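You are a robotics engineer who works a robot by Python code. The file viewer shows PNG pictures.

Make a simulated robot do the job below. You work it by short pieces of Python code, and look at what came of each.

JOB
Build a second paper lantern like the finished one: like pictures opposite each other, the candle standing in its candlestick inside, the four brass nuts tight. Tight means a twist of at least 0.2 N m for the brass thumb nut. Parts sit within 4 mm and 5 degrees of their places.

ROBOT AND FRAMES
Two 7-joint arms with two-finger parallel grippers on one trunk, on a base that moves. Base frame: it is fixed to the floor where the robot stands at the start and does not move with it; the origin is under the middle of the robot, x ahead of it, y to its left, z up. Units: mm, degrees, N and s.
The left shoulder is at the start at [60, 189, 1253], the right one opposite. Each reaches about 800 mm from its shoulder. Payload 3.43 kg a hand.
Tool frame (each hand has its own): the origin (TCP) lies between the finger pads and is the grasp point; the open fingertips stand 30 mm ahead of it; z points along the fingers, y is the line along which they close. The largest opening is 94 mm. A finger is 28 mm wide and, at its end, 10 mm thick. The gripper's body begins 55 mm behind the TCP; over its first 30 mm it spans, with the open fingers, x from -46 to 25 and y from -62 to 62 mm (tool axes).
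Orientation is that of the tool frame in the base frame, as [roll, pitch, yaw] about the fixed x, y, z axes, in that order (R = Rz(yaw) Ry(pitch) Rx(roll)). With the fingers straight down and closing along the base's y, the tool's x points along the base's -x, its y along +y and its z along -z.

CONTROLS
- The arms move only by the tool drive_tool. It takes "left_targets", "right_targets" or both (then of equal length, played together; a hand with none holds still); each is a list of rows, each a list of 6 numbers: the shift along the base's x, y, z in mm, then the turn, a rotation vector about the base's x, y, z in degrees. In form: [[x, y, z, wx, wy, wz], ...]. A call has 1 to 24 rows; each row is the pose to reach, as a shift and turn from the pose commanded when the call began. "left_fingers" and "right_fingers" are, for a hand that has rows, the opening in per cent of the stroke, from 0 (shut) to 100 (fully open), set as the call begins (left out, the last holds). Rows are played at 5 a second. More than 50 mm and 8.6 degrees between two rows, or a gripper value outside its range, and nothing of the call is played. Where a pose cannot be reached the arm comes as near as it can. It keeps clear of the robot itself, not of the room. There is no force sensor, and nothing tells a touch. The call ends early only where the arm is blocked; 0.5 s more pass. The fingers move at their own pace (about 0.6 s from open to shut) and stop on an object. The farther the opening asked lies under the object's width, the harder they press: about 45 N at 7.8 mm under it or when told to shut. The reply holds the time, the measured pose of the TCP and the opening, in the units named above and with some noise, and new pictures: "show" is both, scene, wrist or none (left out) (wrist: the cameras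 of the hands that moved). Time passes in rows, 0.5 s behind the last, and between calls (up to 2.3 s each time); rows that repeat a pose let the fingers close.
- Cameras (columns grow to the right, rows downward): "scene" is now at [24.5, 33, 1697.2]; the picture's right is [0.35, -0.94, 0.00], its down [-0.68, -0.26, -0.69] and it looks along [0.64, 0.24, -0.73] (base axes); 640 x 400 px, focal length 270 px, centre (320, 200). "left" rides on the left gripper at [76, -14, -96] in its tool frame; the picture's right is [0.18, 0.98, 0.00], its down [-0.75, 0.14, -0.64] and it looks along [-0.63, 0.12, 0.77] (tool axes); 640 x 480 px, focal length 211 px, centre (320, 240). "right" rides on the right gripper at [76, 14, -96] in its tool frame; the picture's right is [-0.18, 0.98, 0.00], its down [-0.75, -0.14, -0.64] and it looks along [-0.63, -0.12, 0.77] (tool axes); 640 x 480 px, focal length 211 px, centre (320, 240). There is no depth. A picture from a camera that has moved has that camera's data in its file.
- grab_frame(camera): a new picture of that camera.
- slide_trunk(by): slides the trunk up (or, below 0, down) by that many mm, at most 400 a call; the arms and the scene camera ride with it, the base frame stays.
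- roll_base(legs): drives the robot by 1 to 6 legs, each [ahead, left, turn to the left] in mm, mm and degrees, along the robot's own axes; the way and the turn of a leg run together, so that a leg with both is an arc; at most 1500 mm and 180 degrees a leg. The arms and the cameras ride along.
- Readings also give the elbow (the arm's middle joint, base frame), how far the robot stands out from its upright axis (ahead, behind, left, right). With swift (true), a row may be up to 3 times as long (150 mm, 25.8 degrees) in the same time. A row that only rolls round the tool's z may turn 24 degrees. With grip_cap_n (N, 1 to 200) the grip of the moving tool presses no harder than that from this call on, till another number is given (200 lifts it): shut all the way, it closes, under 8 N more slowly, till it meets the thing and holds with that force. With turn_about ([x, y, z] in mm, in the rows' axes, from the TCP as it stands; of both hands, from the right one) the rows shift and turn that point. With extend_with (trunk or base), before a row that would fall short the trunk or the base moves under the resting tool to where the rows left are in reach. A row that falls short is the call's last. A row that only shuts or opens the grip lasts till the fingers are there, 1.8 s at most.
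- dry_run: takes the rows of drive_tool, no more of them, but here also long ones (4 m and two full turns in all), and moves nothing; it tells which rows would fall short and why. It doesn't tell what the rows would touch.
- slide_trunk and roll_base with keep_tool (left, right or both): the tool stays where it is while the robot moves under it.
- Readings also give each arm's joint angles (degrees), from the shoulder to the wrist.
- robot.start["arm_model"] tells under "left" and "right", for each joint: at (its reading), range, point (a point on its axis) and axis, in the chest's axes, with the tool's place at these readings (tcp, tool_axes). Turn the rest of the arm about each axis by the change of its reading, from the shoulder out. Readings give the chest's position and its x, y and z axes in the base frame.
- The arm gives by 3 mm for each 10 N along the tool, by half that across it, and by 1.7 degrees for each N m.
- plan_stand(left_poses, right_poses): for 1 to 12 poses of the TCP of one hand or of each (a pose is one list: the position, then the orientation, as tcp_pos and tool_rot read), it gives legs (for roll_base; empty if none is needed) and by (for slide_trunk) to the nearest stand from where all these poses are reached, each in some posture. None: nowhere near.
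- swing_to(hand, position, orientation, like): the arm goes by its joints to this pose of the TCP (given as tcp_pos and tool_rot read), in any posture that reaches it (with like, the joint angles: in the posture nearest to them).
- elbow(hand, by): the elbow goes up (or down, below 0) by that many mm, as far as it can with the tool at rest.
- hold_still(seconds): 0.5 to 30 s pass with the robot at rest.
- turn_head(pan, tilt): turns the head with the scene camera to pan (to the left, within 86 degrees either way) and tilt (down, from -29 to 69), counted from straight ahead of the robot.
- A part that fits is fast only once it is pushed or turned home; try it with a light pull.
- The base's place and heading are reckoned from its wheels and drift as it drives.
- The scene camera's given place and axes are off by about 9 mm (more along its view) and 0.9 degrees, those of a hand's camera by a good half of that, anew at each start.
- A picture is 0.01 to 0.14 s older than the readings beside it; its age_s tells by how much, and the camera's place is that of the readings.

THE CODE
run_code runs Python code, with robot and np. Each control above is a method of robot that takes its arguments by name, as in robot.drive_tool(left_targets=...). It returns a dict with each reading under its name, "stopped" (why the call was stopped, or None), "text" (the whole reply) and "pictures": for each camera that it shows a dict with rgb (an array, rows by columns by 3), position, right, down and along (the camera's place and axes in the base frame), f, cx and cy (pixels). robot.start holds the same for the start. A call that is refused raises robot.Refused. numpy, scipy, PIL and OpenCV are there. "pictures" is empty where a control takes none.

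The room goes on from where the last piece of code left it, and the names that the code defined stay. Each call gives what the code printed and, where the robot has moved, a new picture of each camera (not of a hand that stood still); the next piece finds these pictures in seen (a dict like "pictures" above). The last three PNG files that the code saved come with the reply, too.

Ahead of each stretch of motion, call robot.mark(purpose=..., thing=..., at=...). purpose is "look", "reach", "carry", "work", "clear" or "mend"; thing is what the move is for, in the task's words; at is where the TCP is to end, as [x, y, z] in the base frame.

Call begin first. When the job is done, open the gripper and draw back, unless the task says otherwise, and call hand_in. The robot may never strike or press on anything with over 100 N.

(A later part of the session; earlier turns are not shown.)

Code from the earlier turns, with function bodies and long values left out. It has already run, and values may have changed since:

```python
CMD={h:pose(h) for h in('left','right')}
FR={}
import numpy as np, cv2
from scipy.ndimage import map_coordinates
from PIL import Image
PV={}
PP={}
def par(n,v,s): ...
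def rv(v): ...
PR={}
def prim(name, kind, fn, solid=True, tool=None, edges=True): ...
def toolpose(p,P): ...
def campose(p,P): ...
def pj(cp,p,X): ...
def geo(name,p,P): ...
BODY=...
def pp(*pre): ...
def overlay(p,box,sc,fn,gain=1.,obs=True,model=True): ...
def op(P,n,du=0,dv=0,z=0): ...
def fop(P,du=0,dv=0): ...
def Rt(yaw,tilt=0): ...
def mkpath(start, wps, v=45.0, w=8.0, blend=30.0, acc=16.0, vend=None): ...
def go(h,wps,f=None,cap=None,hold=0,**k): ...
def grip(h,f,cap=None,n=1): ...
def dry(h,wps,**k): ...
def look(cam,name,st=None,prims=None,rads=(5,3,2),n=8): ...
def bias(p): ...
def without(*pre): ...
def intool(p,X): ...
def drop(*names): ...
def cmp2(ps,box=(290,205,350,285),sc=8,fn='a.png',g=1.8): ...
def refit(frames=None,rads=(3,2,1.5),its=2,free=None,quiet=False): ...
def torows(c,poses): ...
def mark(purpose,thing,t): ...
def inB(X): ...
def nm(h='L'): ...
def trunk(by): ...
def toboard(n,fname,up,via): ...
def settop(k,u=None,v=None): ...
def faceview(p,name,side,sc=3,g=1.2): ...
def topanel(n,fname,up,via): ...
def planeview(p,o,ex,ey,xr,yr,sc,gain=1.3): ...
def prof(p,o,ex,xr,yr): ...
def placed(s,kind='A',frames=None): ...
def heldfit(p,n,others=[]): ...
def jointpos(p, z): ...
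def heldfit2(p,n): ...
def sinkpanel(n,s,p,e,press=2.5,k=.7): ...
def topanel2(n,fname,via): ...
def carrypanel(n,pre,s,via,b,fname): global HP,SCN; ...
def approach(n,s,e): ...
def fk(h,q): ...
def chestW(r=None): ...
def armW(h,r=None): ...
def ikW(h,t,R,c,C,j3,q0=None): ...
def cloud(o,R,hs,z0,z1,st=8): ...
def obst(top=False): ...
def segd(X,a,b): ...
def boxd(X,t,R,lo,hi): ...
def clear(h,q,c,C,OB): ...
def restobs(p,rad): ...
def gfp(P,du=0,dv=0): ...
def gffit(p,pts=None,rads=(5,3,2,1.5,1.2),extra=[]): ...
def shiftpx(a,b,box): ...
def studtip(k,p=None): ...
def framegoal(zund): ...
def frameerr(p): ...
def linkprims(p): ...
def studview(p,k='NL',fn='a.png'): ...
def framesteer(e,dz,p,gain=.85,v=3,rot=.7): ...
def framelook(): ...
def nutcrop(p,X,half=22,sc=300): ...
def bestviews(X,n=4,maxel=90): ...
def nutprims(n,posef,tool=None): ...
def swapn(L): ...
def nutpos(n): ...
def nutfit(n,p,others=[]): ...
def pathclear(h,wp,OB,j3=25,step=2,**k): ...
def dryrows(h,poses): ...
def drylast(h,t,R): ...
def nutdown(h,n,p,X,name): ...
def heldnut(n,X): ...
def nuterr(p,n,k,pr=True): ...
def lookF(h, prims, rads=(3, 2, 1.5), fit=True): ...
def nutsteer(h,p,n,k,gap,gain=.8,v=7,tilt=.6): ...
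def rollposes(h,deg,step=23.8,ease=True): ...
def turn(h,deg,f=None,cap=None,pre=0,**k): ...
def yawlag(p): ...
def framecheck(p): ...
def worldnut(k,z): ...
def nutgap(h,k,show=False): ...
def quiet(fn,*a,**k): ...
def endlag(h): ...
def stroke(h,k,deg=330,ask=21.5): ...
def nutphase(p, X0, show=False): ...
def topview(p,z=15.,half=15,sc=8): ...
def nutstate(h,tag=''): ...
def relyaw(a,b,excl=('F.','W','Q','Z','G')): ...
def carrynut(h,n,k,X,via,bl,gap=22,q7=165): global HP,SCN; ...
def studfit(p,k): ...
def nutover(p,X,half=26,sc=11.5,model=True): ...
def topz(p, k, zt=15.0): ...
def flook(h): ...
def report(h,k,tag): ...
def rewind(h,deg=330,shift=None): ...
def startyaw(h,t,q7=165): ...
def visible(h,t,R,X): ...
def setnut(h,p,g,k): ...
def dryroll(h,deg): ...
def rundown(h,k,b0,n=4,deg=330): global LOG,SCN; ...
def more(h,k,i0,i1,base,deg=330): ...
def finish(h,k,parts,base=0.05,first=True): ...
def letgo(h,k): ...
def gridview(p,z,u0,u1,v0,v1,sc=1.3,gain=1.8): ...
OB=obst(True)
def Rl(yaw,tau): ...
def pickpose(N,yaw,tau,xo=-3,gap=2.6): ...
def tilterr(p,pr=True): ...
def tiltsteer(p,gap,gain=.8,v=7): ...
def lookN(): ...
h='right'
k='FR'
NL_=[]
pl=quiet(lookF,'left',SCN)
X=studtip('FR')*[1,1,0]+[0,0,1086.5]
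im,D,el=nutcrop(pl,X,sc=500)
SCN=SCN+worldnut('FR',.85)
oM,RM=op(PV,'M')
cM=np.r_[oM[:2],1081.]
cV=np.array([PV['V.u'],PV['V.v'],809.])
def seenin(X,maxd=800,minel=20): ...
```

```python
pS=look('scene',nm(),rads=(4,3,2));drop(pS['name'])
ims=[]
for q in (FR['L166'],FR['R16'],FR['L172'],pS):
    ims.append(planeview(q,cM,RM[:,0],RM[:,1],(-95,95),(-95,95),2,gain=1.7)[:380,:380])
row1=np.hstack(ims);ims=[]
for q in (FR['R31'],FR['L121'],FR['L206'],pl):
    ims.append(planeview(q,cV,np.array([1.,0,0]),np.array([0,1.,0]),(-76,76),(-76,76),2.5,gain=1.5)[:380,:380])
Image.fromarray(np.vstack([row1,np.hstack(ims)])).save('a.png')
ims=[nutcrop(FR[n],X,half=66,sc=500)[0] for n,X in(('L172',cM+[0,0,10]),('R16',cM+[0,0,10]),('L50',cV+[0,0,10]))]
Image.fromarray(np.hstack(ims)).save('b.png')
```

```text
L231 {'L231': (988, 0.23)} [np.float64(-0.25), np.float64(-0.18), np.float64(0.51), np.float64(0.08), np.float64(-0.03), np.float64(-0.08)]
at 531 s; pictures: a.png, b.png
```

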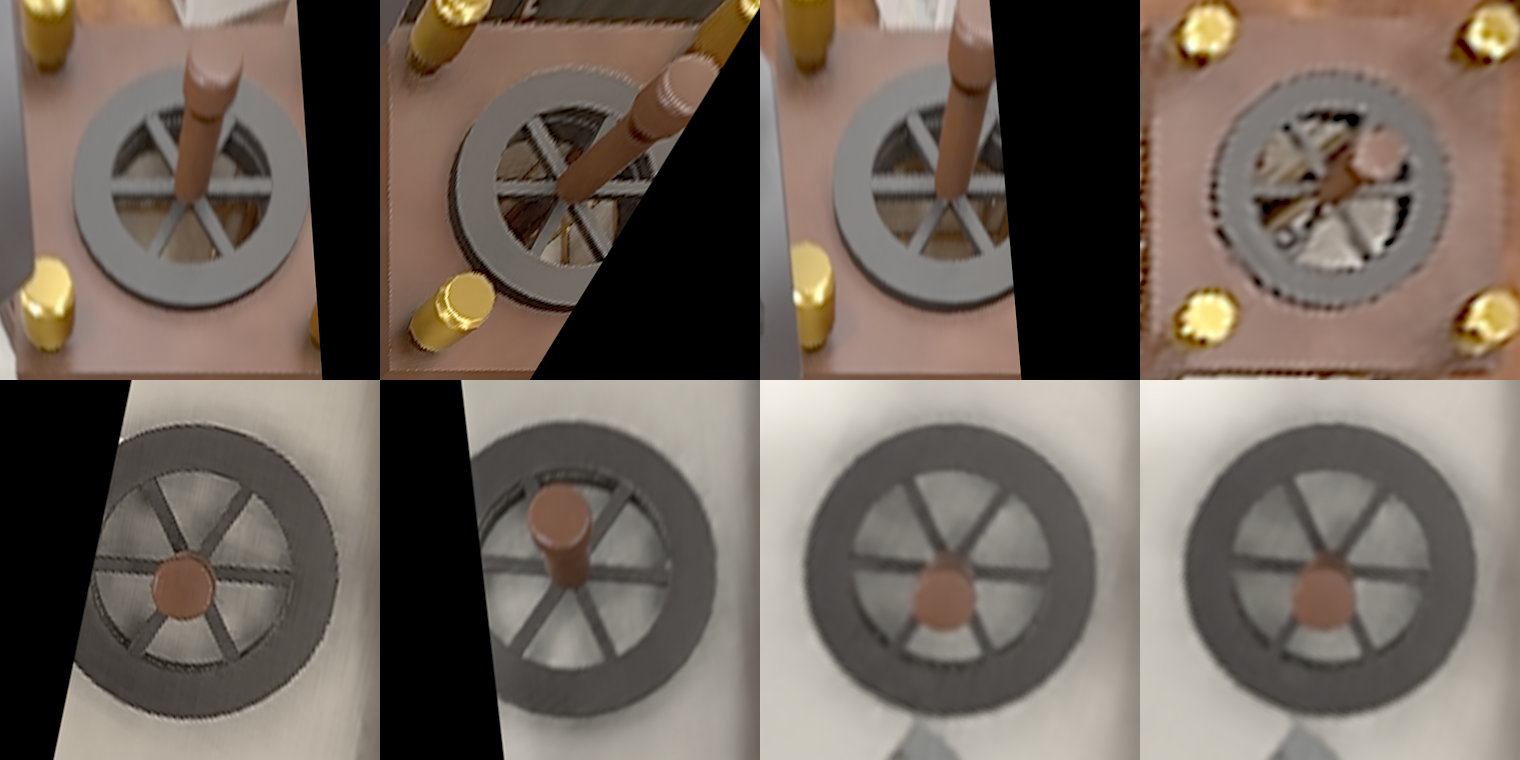

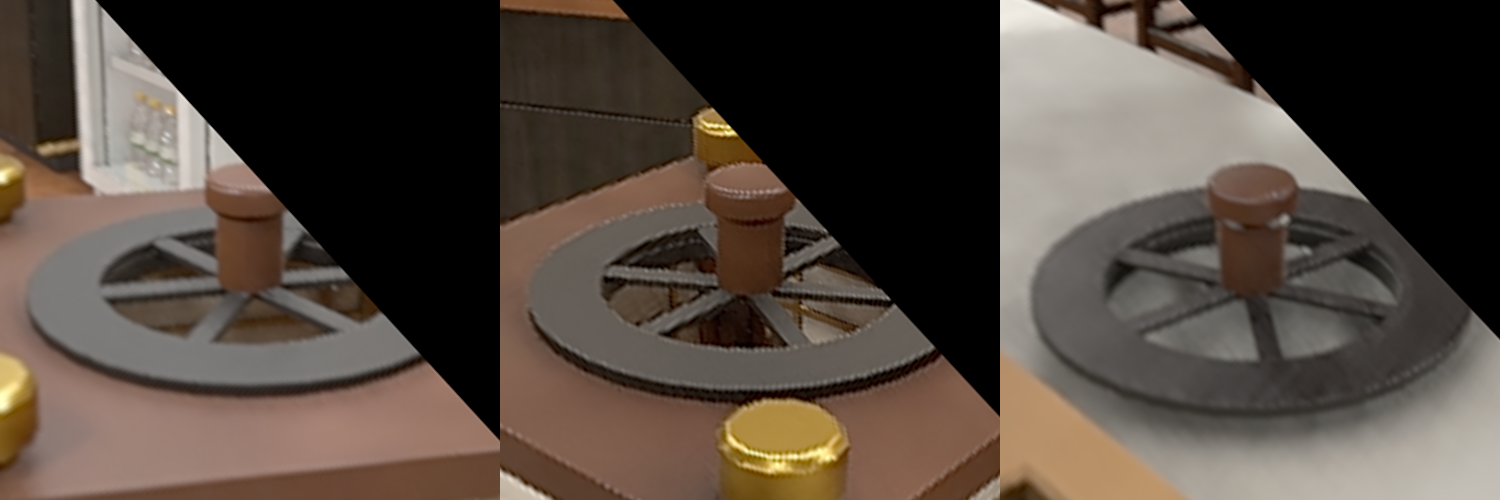

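```python
def spokes(q,c0,a0=0):
    th=np.radians(np.arange(0,360,.5));rs=np.arange(22,36,1.);Q=c0+np.stack([np.outer(np.cos(th+np.radians(a0)),rs),np.outer(np.sin(th+np.radians(a0)),rs),np.zeros((len(th),len(rs)))],-1)
    uv,_=pj(campose(q,PV),q,Q.reshape(-1,3));uv-=.5;I=map_coordinates(q['img'].mean(2),[uv[:,1],uv[:,0]],order=1).reshape(len(th),-1).mean(1)
    z=(I*np.exp(6j*th)).mean();z2=(I*np.exp(12j*th)).mean();return [round(float((np.degrees(np.angle(-x))/m+180/m)%(360/m)-180/m),1) for x,m in((z,6),(z2,12))]
print([spokes(q,cV) for q in(FR['L206'],pl,FR['R31'])])
cF=np.array([PV['F.u'],PV['F.v'],1081.])
for t,y in(([500,-745,1140],-81),([500,-745,1140],-130),([500,-745,1140],-170),([470,-745,1140],-190),([560,-745,1140],-190)):
    print(t,y,visible('right',np.array(t,float),Rt(y),cF))
print(CMD['left'][0],np.degrees(np.arctan2(-CMD['left'][1][1,0],-CMD['left'][1][0,0])))
YV=-128;tV=np.array([PV['V.u'],PV['V.v'],853.]);tL=np.array([PV['F.u'],PV['F.v'],853+1078.7-807.6])
wpV=[(tV+[0,0,50],Rt(YV)),(tV,Rt(YV),14)]
wpC=[(tV+[0,0,30],Rt(YV),16),(tV+[20,-10,250],Rt(YV)),(np.array([430,-330,1180.]),Rt(YV)),(tL+[0,0,50],Rt(YV)),(tL+[0,0,20],Rt(YV),14)]
print(dry('left',wpV,blend=20)['text'][:200]);pathclear('left',wpV,OB,j3=40,blend=20)
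print(robot.dry_run(left_targets=torows(CMD['left'],[x[:2] for x in wpV+wpC]+[(tL,Rt(YV))]))['text'][:300])
```

```text
[[-3.4, -4.5], [-3.2, -4.4], [-4.9, -4.7]]
[500, -745, 1140] -81 (array([  -526., -10135.]), 10458, 41)
[500, -745, 1140] -130 (array([-306., -235.]), 716, 35)
[500, -745, 1140] -170 (array([ 13., 208.]), 178, 29)
[470, -745, 1140] -190 (array([ 76., 258.]), 98, 28)
[560, -745, 1140] -190 (array([151., 306.]), 8, 26)
[ 352.75262318 -127.88093989 1053.60483963] -127.8492180127658
every row is in reach
every row is in reach
{'own.fore': 170, 'own.upper': 202, 'own.wrist': 166, 'own.body': 137, 'own.cam': 229, 'own.finger': 167, 'model.fore': 223, 'model.upper': 215, 'model.wrist': 256, 'model.body': 236, 'model.cam': 271, 'model.finger': 253} [ -12.   55.   40.  112.   -0.  -27. -130.]
every row is in reach
at 531 s; pictures: scene
```

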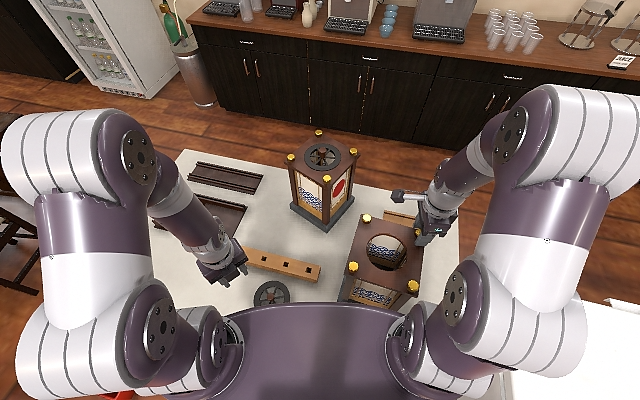

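```python
c,R=CMD['right'];tP=np.array([490,-745,1148.])
wp=[(c+[0,0,45],R,30),(tP,Rt(-176))]
r=dry('right',wp,blend=25);pathclear('right',wp,OB,j3=20,blend=25);assert r['text'].startswith('every')
mark('clear','brass thumb nut',tP);go('right',wp,blend=25)
mark('reach','lid',tV)
go('left',[(tV+[0,0,42],Rt(YV))],f=44)
p=look('left',nm(),rads=(5,3,2,1.5));drop(p['name'])
for q in'uv': PP['V.'+q]=(PV['V.'+q],1.)
refit([p],rads=(2.5,2,1.5),free=lambda m:m in('V.u','V.v','V.kr','V.kh') or m.startswith(p['name']+'.'),quiet=True);pp('V.')
cV=np.array([PV['V.u'],PV['V.v'],801.38+PV['V.z']]);print('flange underside in tool',intool(p,cV),bias(p),spokes(p,cV+[0,0,2]))
_=overlay(p,(120,0,520,300),3.2,'a.png',1.4)
```

```text
every row is in reach
{'own.fore': 188, 'own.upper': 295, 'own.wrist': 88, 'own.body': 81, 'own.cam': 108, 'own.finger': 0, 'model.fore': 326, 'model.upper': 462, 'model.wrist': 269, 'model.body': 241, 'model.cam': 211, 'model.finger': 242} [ 53.   4.  20. 123.  -0.  33. 135.]
t=535.0 right W [ 489.7 -747.1 1147.1] -cmd [-0.3 -2.1 -0.9] [-0.   -0.   -0.07] w 39.6 q [54.2, 1.3, 25.6, 118.8, 0.0, 34.3, 136.3] chest z 1271.2
t=537.2 left W [ 366.1 -191.8  895.4] -cmd [-1.1 -3.4  0.4] [0.14 0.02 0.13] w 44.4 q [-12.8, 2.0, 96.3, 82.1, -5.9, -0.3, -123.5] chest z 1269.8
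L232 {'L232': (769, 0.18)} [np.float64(0.75), np.float64(0.59), np.float64(1.05), np.float64(0.02), np.float64(-0.03), np.float64(0.02)]
V.u=366.90(0.12)  V.v=-188.43(0.32)  V.z=6.24(0.22)  V.h=2.48(0.22)  V.r=58.94(0.06)  V.ri=39.59(0.10)  V.kr=11.37(0.28)  V.kh=28.82(0.75)
flange underside in tool [ 1.73 -0.66 88.09] (array([-0.83886301, -2.00777623,  0.70599993]), array([0.11693629, 0.00356308, 0.14613386])) [-3.0, -4.0]
at 537 s; pictures: scene, right, left, a.png
```

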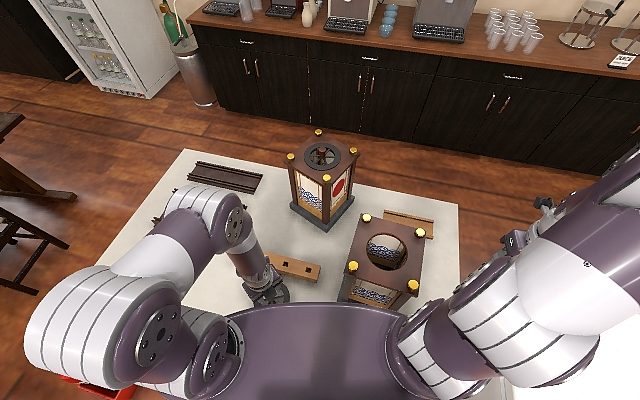

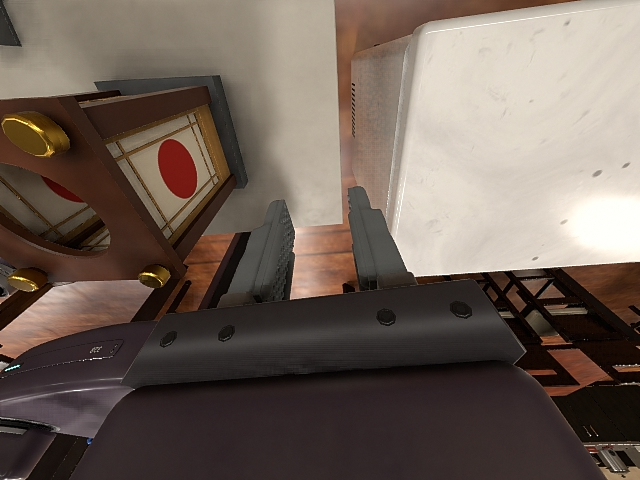

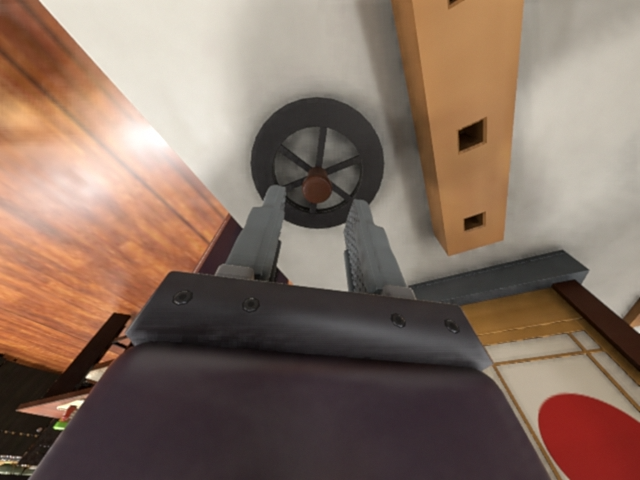

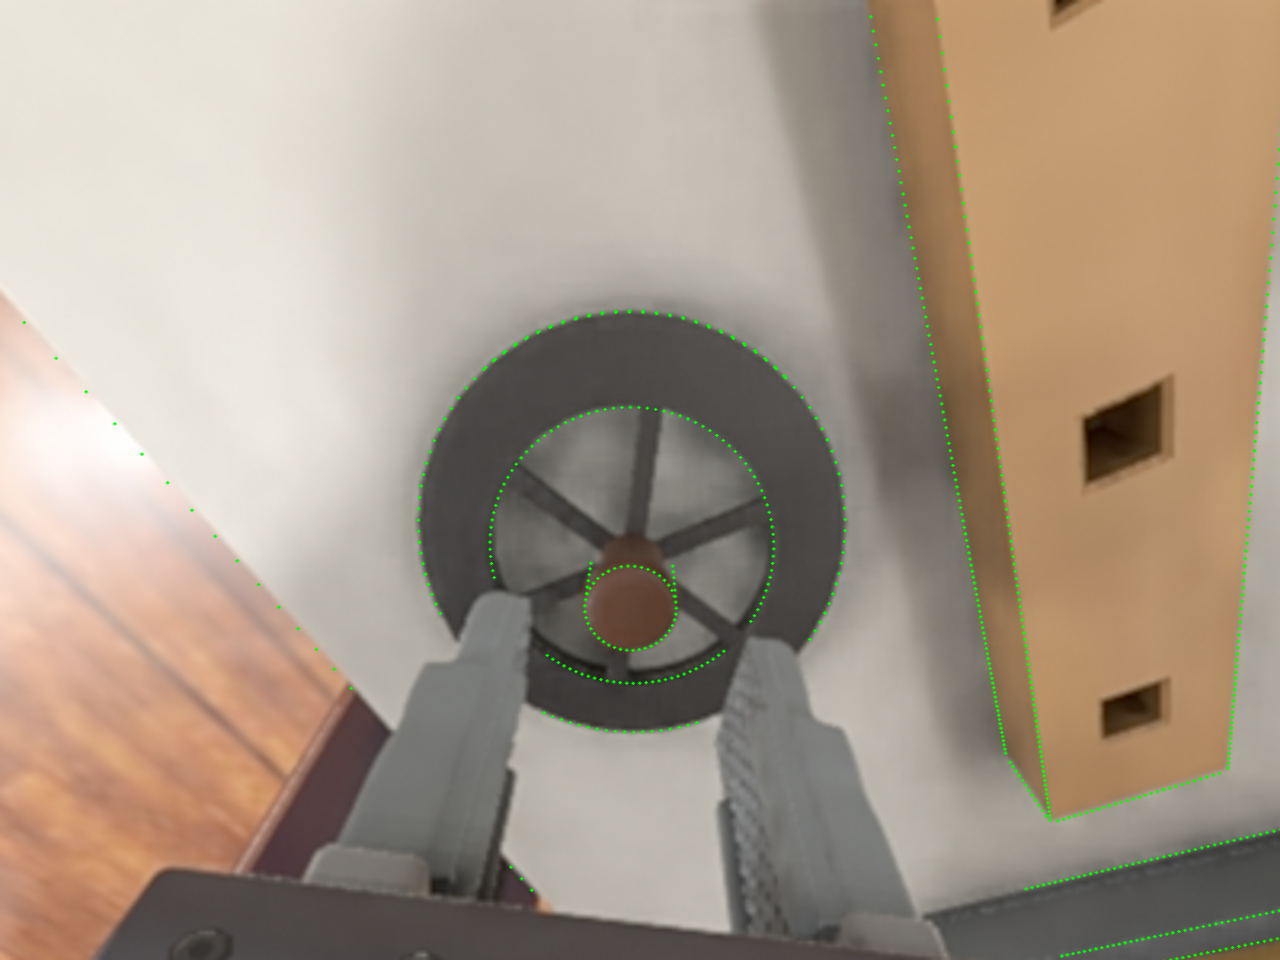

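```python
h='left';c,R=CMD[h];t,Rr=toolpose(p,PV);d=cV+[0,0,46]-t;print(d)
wp=[(c+d+[0,0,14],R,25),(c+d,R,10)]
print(dry(h,wp,v=25,blend=4)['text'][:100])
go(h,wp,v=25,blend=4,f=34)
p2=look(h,nm(),rads=(3,2,1.5));drop(p2['name'])
for q in'uv': PP['V.'+q]=(PV['V.'+q],.7)
refit([p2,p],rads=(2.5,2,1.5),free=lambda m:m in('V.u','V.v','V.kr','V.kh') or m.startswith(p2['name']+'.'),quiet=True);pp('V.')
cV=np.array([PV['V.u'],PV['V.v'],801.38+PV['V.z']]);XV=intool(p2,cV);print('flange underside in tool',XV,bias(p2),spokes(p2,cV+[0,0,2]))
_=overlay(p2,(170,50,470,290),4,'a.png',1.4)
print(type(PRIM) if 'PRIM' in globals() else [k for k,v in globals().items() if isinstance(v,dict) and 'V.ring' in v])
```

```text
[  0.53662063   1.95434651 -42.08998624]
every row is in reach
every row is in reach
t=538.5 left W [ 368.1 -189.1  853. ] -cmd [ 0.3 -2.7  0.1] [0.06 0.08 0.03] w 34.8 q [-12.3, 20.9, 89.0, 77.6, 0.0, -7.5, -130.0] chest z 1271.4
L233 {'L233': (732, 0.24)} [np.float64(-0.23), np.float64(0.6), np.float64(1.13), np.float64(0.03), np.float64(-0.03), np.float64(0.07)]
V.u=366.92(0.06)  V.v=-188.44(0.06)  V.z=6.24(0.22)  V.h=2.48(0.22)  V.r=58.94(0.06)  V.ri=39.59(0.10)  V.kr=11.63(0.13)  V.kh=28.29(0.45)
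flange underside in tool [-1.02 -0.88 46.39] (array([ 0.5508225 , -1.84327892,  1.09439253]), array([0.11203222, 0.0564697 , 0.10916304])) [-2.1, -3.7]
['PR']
at 538 s; pictures: scene, left, a.png
```

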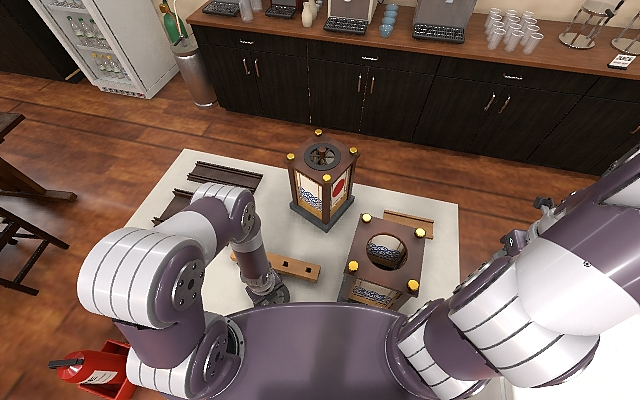

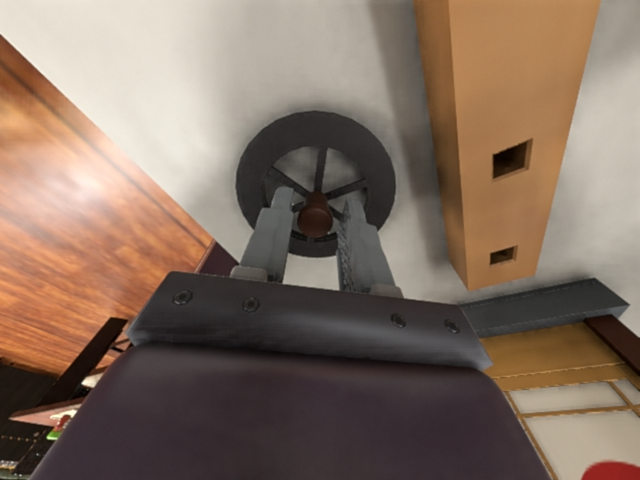

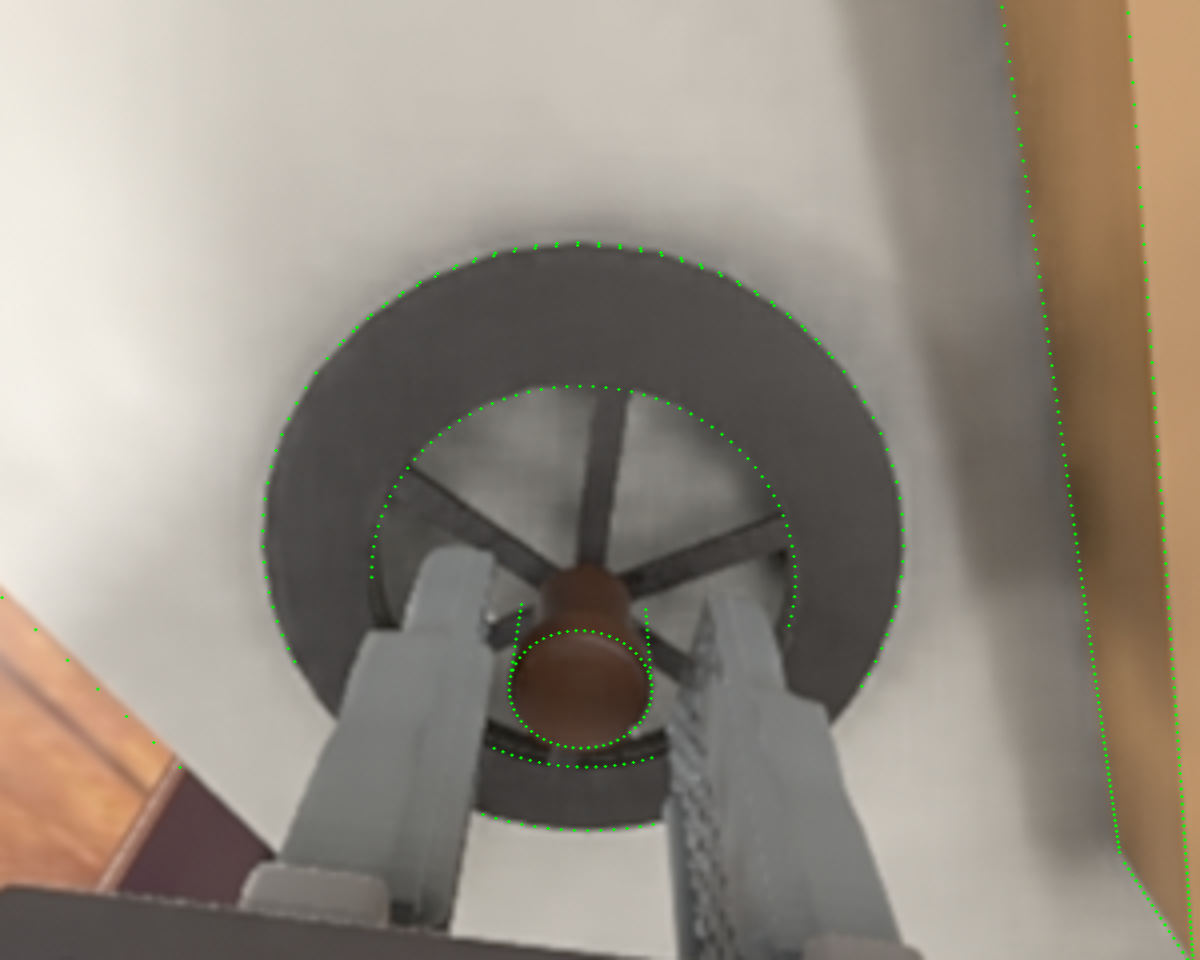

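```python
print({n:PR[n] for n in('V.ring','V.in','V.knob')}); print([geo(n,p2,PV) for n in('V.ring','V.in','V.knob')])
grip(h,0,n=2)
G=look(h,nm(),rads=(3,2,1.5));drop(G['name'])
for q in'uv': PP['V.'+q]=(PV['V.'+q],1.)
refit([G],rads=(2.5,2,1.5),free=lambda m:m in('V.u','V.v') or m.startswith(G['name']+'.'),quiet=True);pp('V.')
cV=np.array([PV['V.u'],PV['V.v'],801.38+PV['V.z']]);XV=intool(G,cV);print('flange underside in tool',XV,bias(G),spokes(G,cV+[0,0,2]))
_=overlay(G,(170,50,470,290),4,'a.png',1.4)
```

```text
{'V.ring': {'kind': 'cyl', 'fn': <function cyl.<locals>.<lambda> at 0x7fa82630c360>, 'solid': True, 'tool': None, 'edges': True}, 'V.in': {'kind': 'circ', 'fn': <function <lambda> at 0x7fa82630c400>, 'solid': True, 'tool': None, 'edges': True}, 'V.knob': {'kind': 'cyl', 'fn': <function cyl.<locals>.<lambda> at 0x7fa82630c540>, 'solid': True, 'tool': None, 'edges': 'nobot'}}
[(array([ 366.92021731, -188.4400901 ,  807.61394905]), array([[1., 0., 0.],
       [0., 1., 0.],
       [0., 0., 1.]]), array([58.93589699, 58.93589699,  2.47782092])), (array([ 366.92021731, -188.4400901 ,  807.61394905]), array([[1., 0., 0.],
       [0., 1., 0.],
       [0., 0., 1.]]), array([39.59353357, 39.59353357,  2.47782092])), (array([ 366.92021731, -188.4400901 ,  810.09176996]), array([[1., 0., 0.],
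       [0., 1., 0.],
       [0., 0., 1.]]), array([11.63031744, 11.63031744, 28.29149768]))]
t=539.2 left W [ 368.2 -189.4  853.6] -cmd [ 0.4 -3.   0.7] [0.04 0.22 0.23] w 23.0 q [-12.3, 21.1, 89.0, 77.5, 0.8, -7.5, -130.7] chest z 1271.4
L234 {'L234': (708, 0.3)} [np.float64(0.07), np.float64(1.1), np.float64(0.47), np.float64(0.11), np.float64(0.04), np.float64(0.02)]
V.u=367.50(0.11)  V.v=-188.90(0.34)  V.z=6.24(0.22)  V.h=2.48(0.22)  V.r=58.94(0.06)  V.ri=39.59(0.10)  V.kr=11.63(0.13)  V.kh=28.29(0.45)
flange underside in tool [-1.36 -0.08 46.01] (array([ 0.79945061, -1.61094327,  0.72014485]), array([0.19673523, 0.18008027, 0.14974702])) [-0.7, -4.3]
at 539 s; pictures: scene, left, a.png
```

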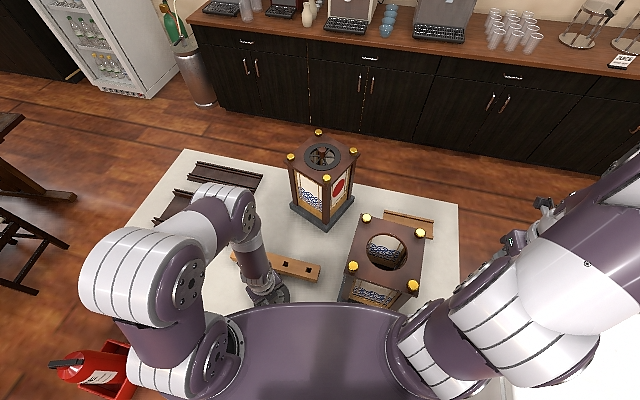

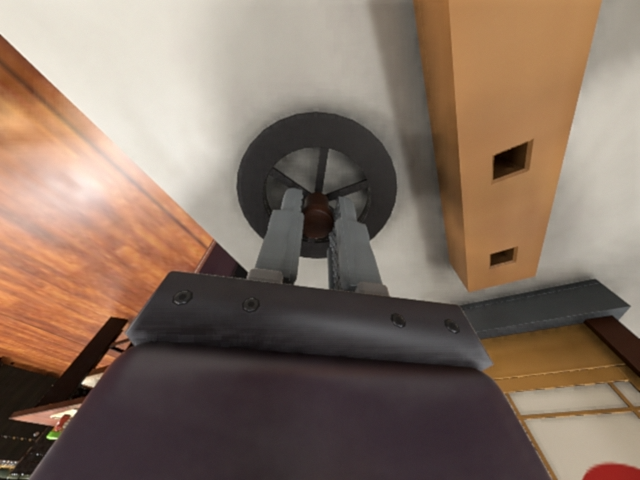

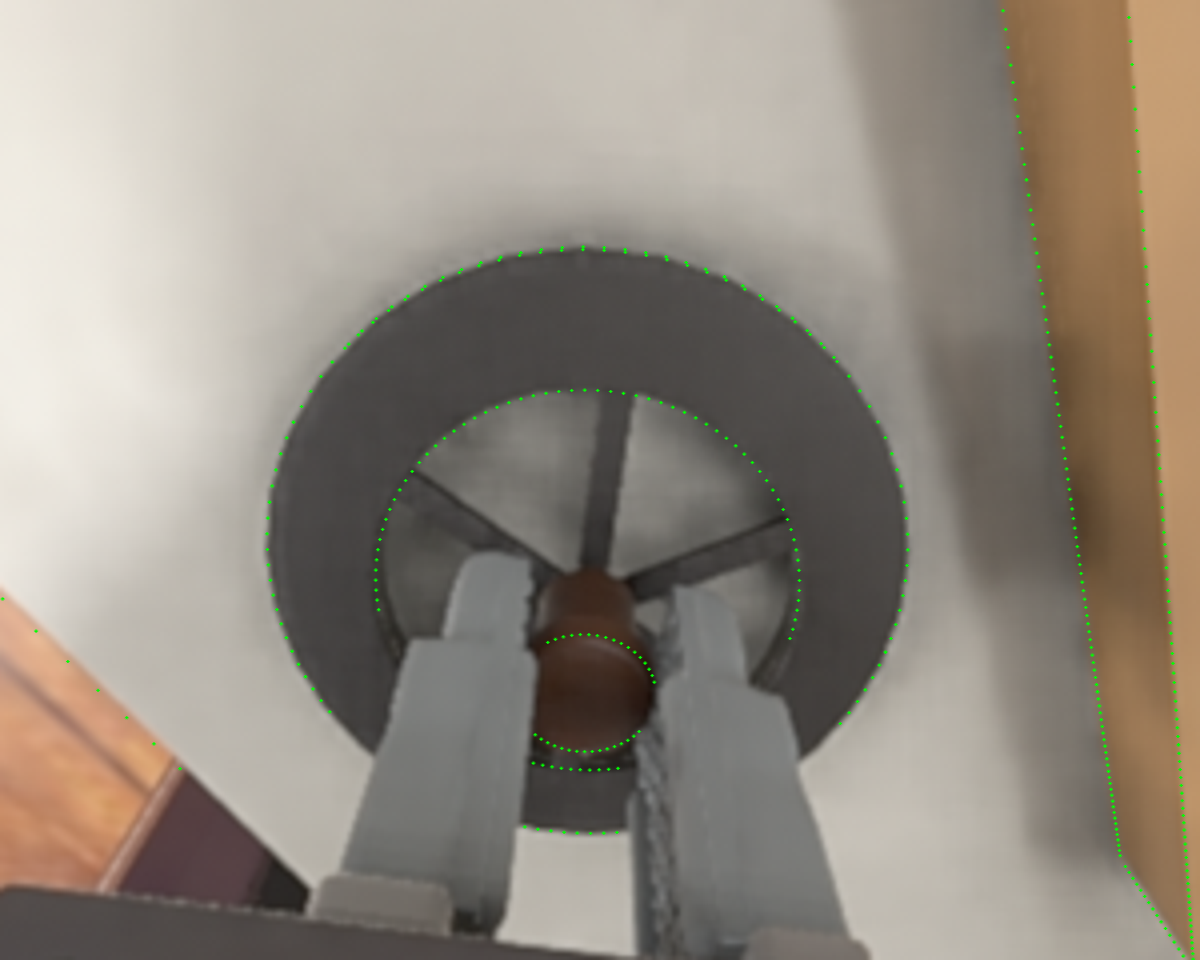

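```python
t,Rr=toolpose(G,PV)
for n_,v_,s_ in(('x',XV[0],.8),('y',XV[1],.4),('z',XV[2],.6),('a',0,1.),('b',0,.5)): par('GV.'+n_,v_,s_)
def gvpose(P):
    Q=rv(np.array([P['GV.b'],P['GV.a'],0.]));kc=np.array([P['GV.x'],P['GV.y'],P['GV.z']-27.]);return kc+Q@[0,0,27.],Q@np.diag([1.,-1,-1])
prim('GV.ring','cyl',lambda P:(*gvpose(P),(P['V.r'],P['V.r'],P['V.h'])),tool=1)
prim('GV.in','circ',lambda P:(*gvpose(P),(P['V.ri'],P['V.ri'],P['V.h'])),tool=1)
prim('GV.knob','cyl',lambda P:(gvpose(P)[0]+gvpose(P)[1][:,2]*(P['V.h']+P['V.kh']-6.5),gvpose(P)[1],(P['V.kr'],P['V.kr'],6.5)),tool=1,edges='nobot')
HP=['GV.ring','GV.in','GV.knob'];SCN=without('V.')
oF,RF=fop(PV);seat=oF+RF[:,2]*PV['F.h'];print(seat)
c,R=CMD[h];RL=Rt(YV-.2);bl=np.array([0,-1.5,0]);tL=seat-RL@XV-bl
wp=[(c+[0,0,25],R,16),(c+[10,-10,250],RL),(np.array([425,-320,1185.]),RL),(tL+[0,0,52],RL),(tL+[0,0,19],RL,14)]
path=mkpath(CMD[h],wp,blend=45)
def liddist(X,t):
    r=np.maximum(np.hypot(*(X[:,:2]-t[:2]).T)-59,0);z=np.maximum(np.maximum(t[2]-52.5-X[:,2],X[:,2]-(t[2]-43)),0);return np.hypot(r,z).min()
print('lid to lantern',[round(liddist(OB['own'],t_)) for t_,_ in path[::2]],'to model',round(min(liddist(OB['model'],t_) for t_,_ in path)))
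r=dry(h,wp,blend=45);o=pathclear(h,wp,OB,j3=45,blend=45)
assert r['text'].startswith('every') and min(o.values())>14 and min(liddist(OB['own'],t_) for t_,_ in path[:-6])>18
mark('carry','lid',seat-RL@XV);go(h,wp,blend=45)
def lookV():
    p=lookF(h,SCN+HP,rads=(4,3,2))
    for q in('F.u','F.v'): PP[q]=(PV[q],.3)
    PP['F.a']=(PV['F.a'],.15);refit([p],rads=(2,1.5),free=lambda m:m in('F.u','F.v','F.a') or m.startswith(('GV.',p['name']+'.')),quiet=True);pp('GV.')
    t,R=toolpose(p,PV);o,Q=gvpose(PV);oF,RF=fop(PV);e=t+R@o-(oF+RF[:,2]*PV['F.h']);u=(R@Q)[:,2]
    print('flange - seat',e.round(2),'lid lean',np.degrees(u[:2]).round(2),'spokes',spokes(p,t+R@o+[0,0,2],PV['F.a']),'bias',bias(p)[0].round(2));return p,e,u
p,e,u=lookV()
_=overlay(p,(100,0,540,300),3,'a.png',1.4)
```

```text
[ 489.38416168 -493.43619963 1078.66807773]
lid to lantern [152, 152, 151, 141, 83, 32, 28, 27, 21] to model 162
every row is in reach
{'own.fore': 172, 'own.upper': 212, 'own.wrist': 135, 'own.body': 112, 'own.cam': 135, 'own.finger': 43, 'model.fore': 235, 'model.upper': 229, 'model.wrist': 250, 'model.body': 216, 'model.cam': 205, 'model.finger': 193} [-57.  14.  42.  69.   0.  55. -85.]
t=543.4 left W [ 487.5 -493.1 1142.4] -cmd [-2.8 -2.2 -1.3] [0.06 0.08 0.13] w 23.0 q [-57.7, 20.3, 29.8, 79.4, 0.1, 50.5, -84.6] chest z 1270.0
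L235 {'L235': (862, 0.22)} [np.float64(0.66), np.float64(0.29), np.float64(0.67), np.float64(-0.08), np.float64(0.0), np.float64(0.03)]
GV.x=-1.36(0.18)  GV.y=-0.22(0.22)  GV.z=45.46(0.35)  GV.a=0.10(0.44)  GV.b=0.15(0.38)
flange - seat [-1.94  0.28 19.4 ] lid lean [ 0.14 -0.15] spokes [-13.8, -12.7] bias [-1.8  -1.41 -0.16]
at 543 s; pictures: scene, left, a.png
```

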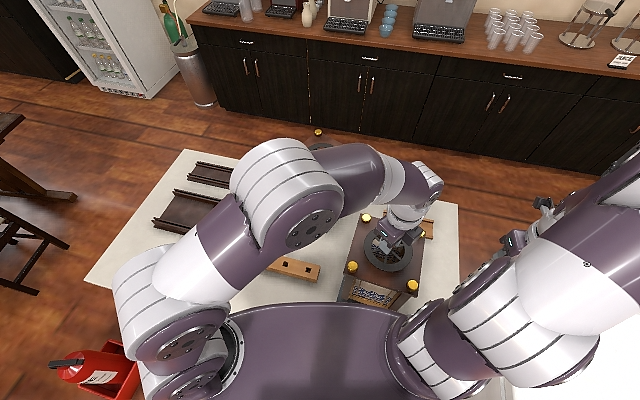

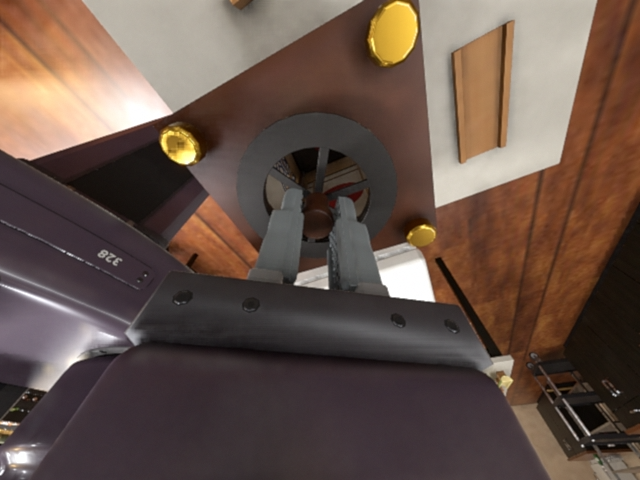

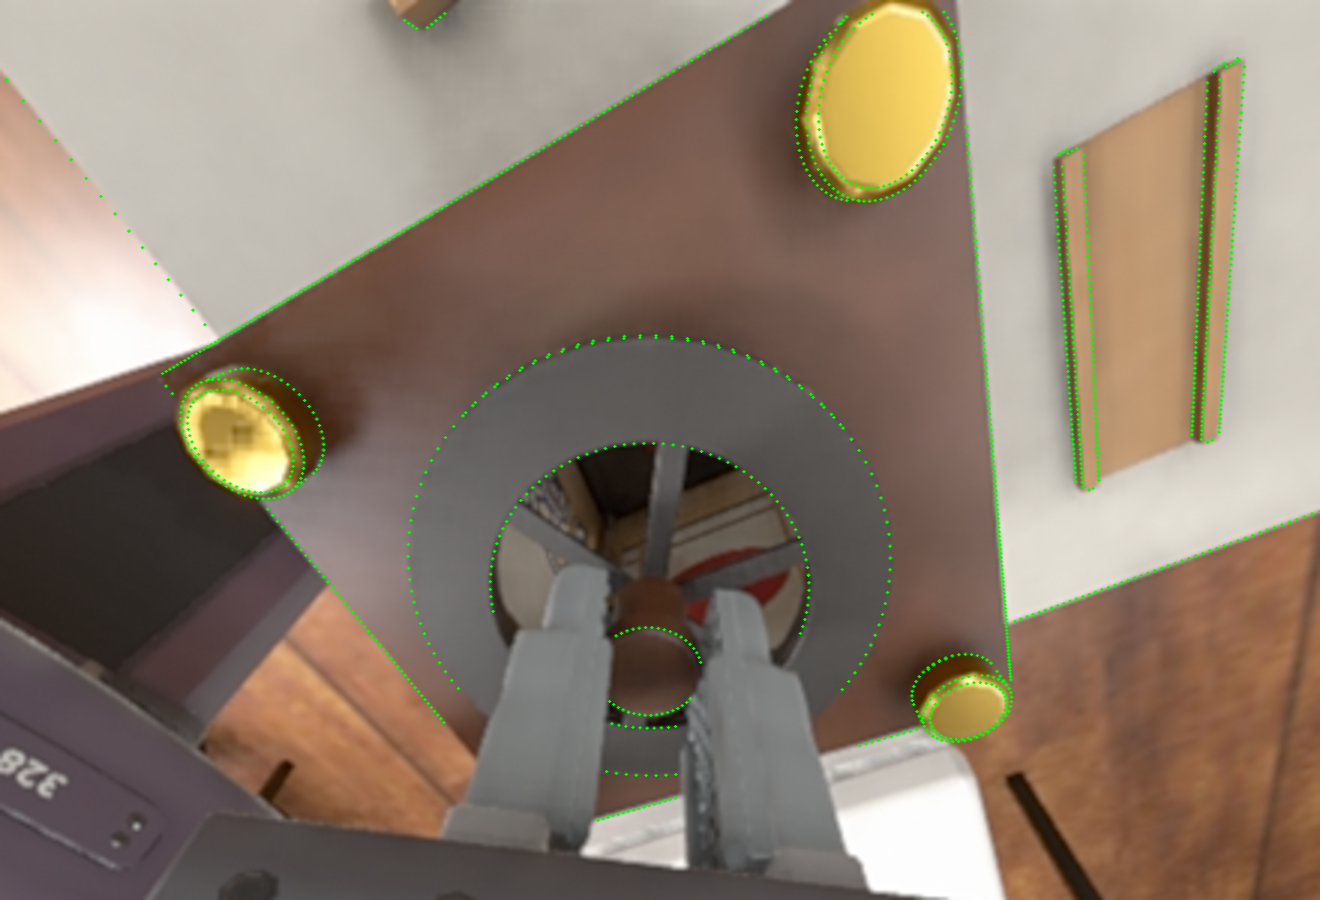

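```python
def lidsteer(e,gap,gain=.8,v=7):
    c,R=CMD[h];c2=c-gain*np.r_[e[:2],0];dz=gap-e[2];kk=min(abs(dz)*.4,max((e[2]-6.2)*.4,.5))
    go(h,[(c2+[0,0,-kk],R,min(v,4)),(c2+[0,0,dz],R,v)],blend=min(kk,1.5),acc=4)
lidsteer(e,8.5,gain=.9)
p,e,u=lookV();b0=bias(p)[0]
pr=quiet(lookF,'right',SCN)
if np.hypot(*e[:2])<1.4:
    lidsteer(e,-1.6,gain=.7,v=3)
    p1,e1,u=lookV();print('lag',bias(p1)[0]-b0)
    pr2=quiet(lookF,'right',SCN)
    Image.fromarray(np.hstack([nutcrop(q,seat+[0,0,8],half=75,sc=600)[0] for q in(pr,pr2)])).save('b.png')
    _=overlay(p1,(100,0,540,300),3,'a.png',1.4)
```

```text
t=544.5 left W [ 490.2 -494.  1132.4] -cmd [-1.9 -2.8 -0.4] [0.12 0.16 0.13] w 23.0 q [-57.6, 21.9, 30.2, 78.6, 0.1, 49.4, -84.8] chest z 1269.9
L236 {'L236': (892, 0.24)} [np.float64(0.89), np.float64(0.42), np.float64(0.23), np.float64(-0.09), np.float64(-0.03), np.float64(0.04)]
GV.x=-1.36(0.18)  GV.y=-0.30(0.21)  GV.z=45.41(0.34)  GV.a=0.14(0.44)  GV.b=0.08(0.38)
flange - seat [ 1.4  -0.96  8.02] lid lean [ 0.09 -0.21] spokes [-16.6, -12.7] bias [-0.21 -2.53 -0.68]
at 544 s; pictures: scene, left
```

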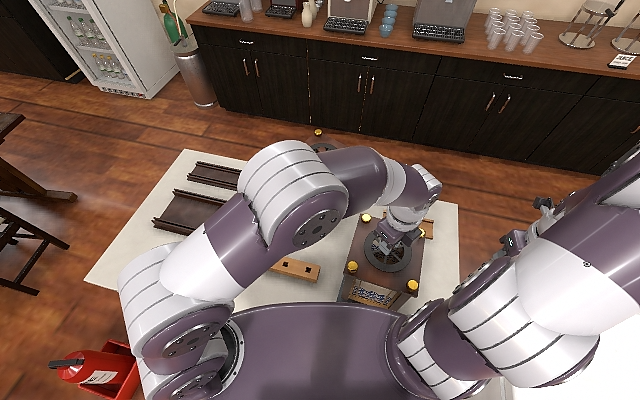

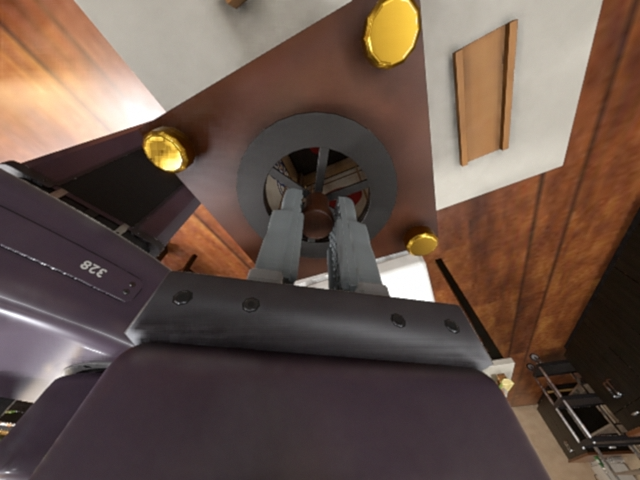

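```python
lidsteer(e,-1.6,gain=.6,v=2.5)
p1,e1,u=lookV();print('lag',bias(p1)[0]-b0)
pr2=quiet(lookF,'right',SCN)
Image.fromarray(np.hstack([nutcrop(q,seat+[0,0,8],half=75,sc=600)[0] for q in(pr,pr2)])).save('b.png')
_=overlay(p1,(100,0,540,300),3,'a.png',1.4)
```

```text
t=545.7 left W [ 490.4 -493.7 1125.6] -cmd [-0.8 -3.1  2.4] [0.12 0.16 0.13] w 23.0 q [-57.6, 22.3, 30.7, 78.8, 0.1, 48.3, -84.8] chest z 1270.1
L238 {'L238': (902, 0.24)} [np.float64(0.11), np.float64(0.4), np.float64(-0.22), np.float64(-0.09), np.float64(-0.02), np.float64(0.01)]
GV.x=-1.21(0.18)  GV.y=-0.31(0.21)  GV.z=45.18(0.33)  GV.a=0.09(0.45)  GV.b=0.06(0.36)
flange - seat [0.44 0.31 1.35] lid lean [ 0.14 -0.17] spokes [-17.9, -13.4] bias [-0.32 -2.04  2.04]
lag [-0.11681607  0.49386755  2.7189019 ]
at 546 s; pictures: scene, left, b.png, a.png
```

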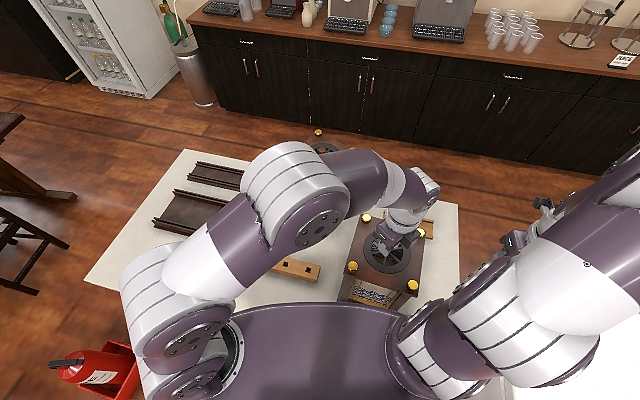

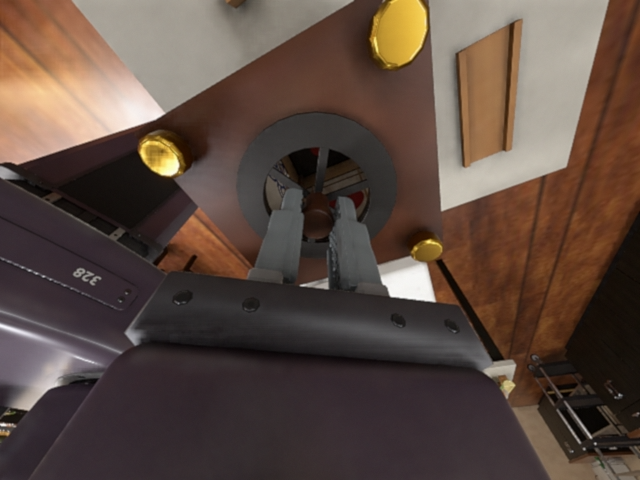

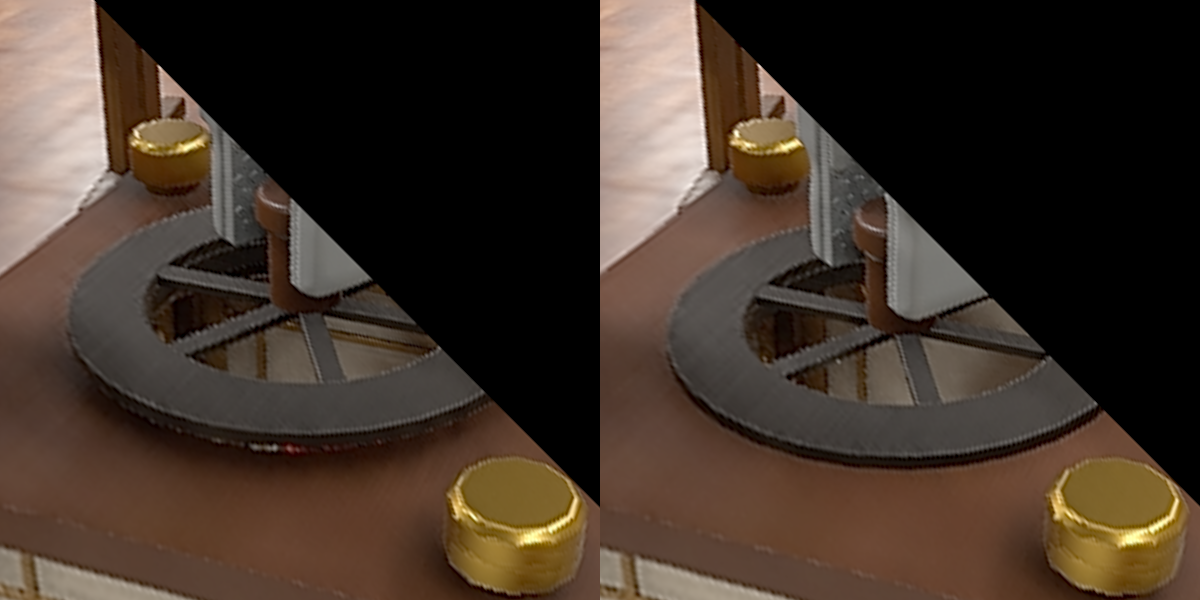

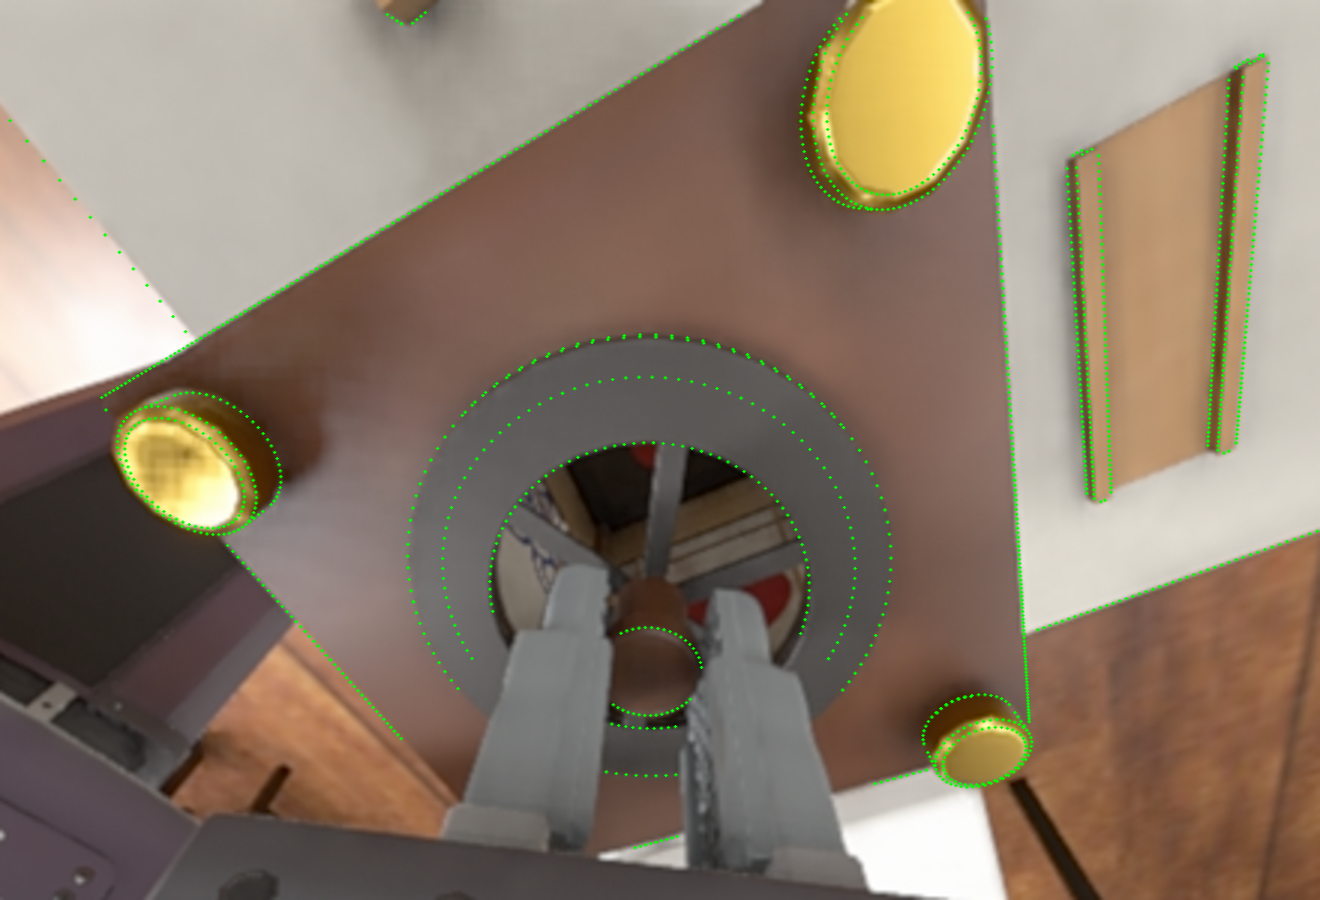

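```python
print({n:PR[n]['kind'] for n in PR if n.startswith('M.')},geo('M.top',pr2,PV))
def lidmodel(n,org):
    for q,s_ in(('du',1.),('dv',1.),('z',2.)): par(n+'.'+q,0 if q!='z' else 3.,s_)
    def f(P): o,R=org(P);return o+R@[P[n+'.du'],P[n+'.dv'],P[n+'.z']-2.48],R
    prim(n+'.ring','circ',lambda P:(*f(P),(P['V.r'],P['V.r'],2.48)));prim(n+'.in','circ',lambda P:(*f(P),(P['V.ri'],P['V.ri'],2.48)))
    prim(n+'.knob','cyl',lambda P:(f(P)[0]+f(P)[1][:,2]*(2.48+P['V.kh']-6.5),f(P)[1],(P['V.kr'],P['V.kr'],6.5)),edges='nobot')
    return [n+'.ring',n+'.in',n+'.knob']
oT,RT,ST_=geo('M.top',pr2,PV);topM=oT+RT[:,2]*ST_[2];print(topM,seat)
ims=[]
for q,X,R_ in((FR['R16'],topM,RT),(FR['L166'],topM,RT),(pr2,seat,RF)):
    cp=campose(q,PV);d=X-cp[0];d[2]=0;d/=np.linalg.norm(d);a=np.cross(d,[0,0,1.]);Xn=X-d*58.9
    im=planeview(q,Xn,a,np.array([0,0,1.]),(-12,12),(-16,16),18,gain=1.7)[:576,:432].copy()
    for zz in range(-16,16,2): cv2.line(im,(0,int((16-zz)*18)),(40 if zz==0 else 14,int((16-zz)*18)),(0,255,0),1)
    ims.append(im);print(np.degrees(np.arctan2(cp[0][2]-Xn[2],np.hypot(*(cp[0]-Xn)[:2]))))
Image.fromarray(np.hstack(ims)).save('a.png')
```

```text
{'M.box': 'box', 'M.top': 'box', 'M.core': 'box', 'M.pFL': 'box', 'M.pNL': 'box', 'M.pNR': 'box', 'M.pFR': 'box'} (array([ 763.52604141, -260.72479033, 1066.98864037]), array([[ 0.91488772,  0.40370838,  0.        ],
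       [-0.40370838,  0.91488772,  0.        ],
       [ 0.        ,  0.        ,  1.        ]]), array([87.95155452, 87.95155452, 11.6       ]))
[ 763.52604141 -260.72479033 1078.58864037] [ 489.38416168 -493.43619963 1078.66807773]
30.2716143126079
34.564703698878866
36.93348860705077
at 546 s; pictures: a.png
```

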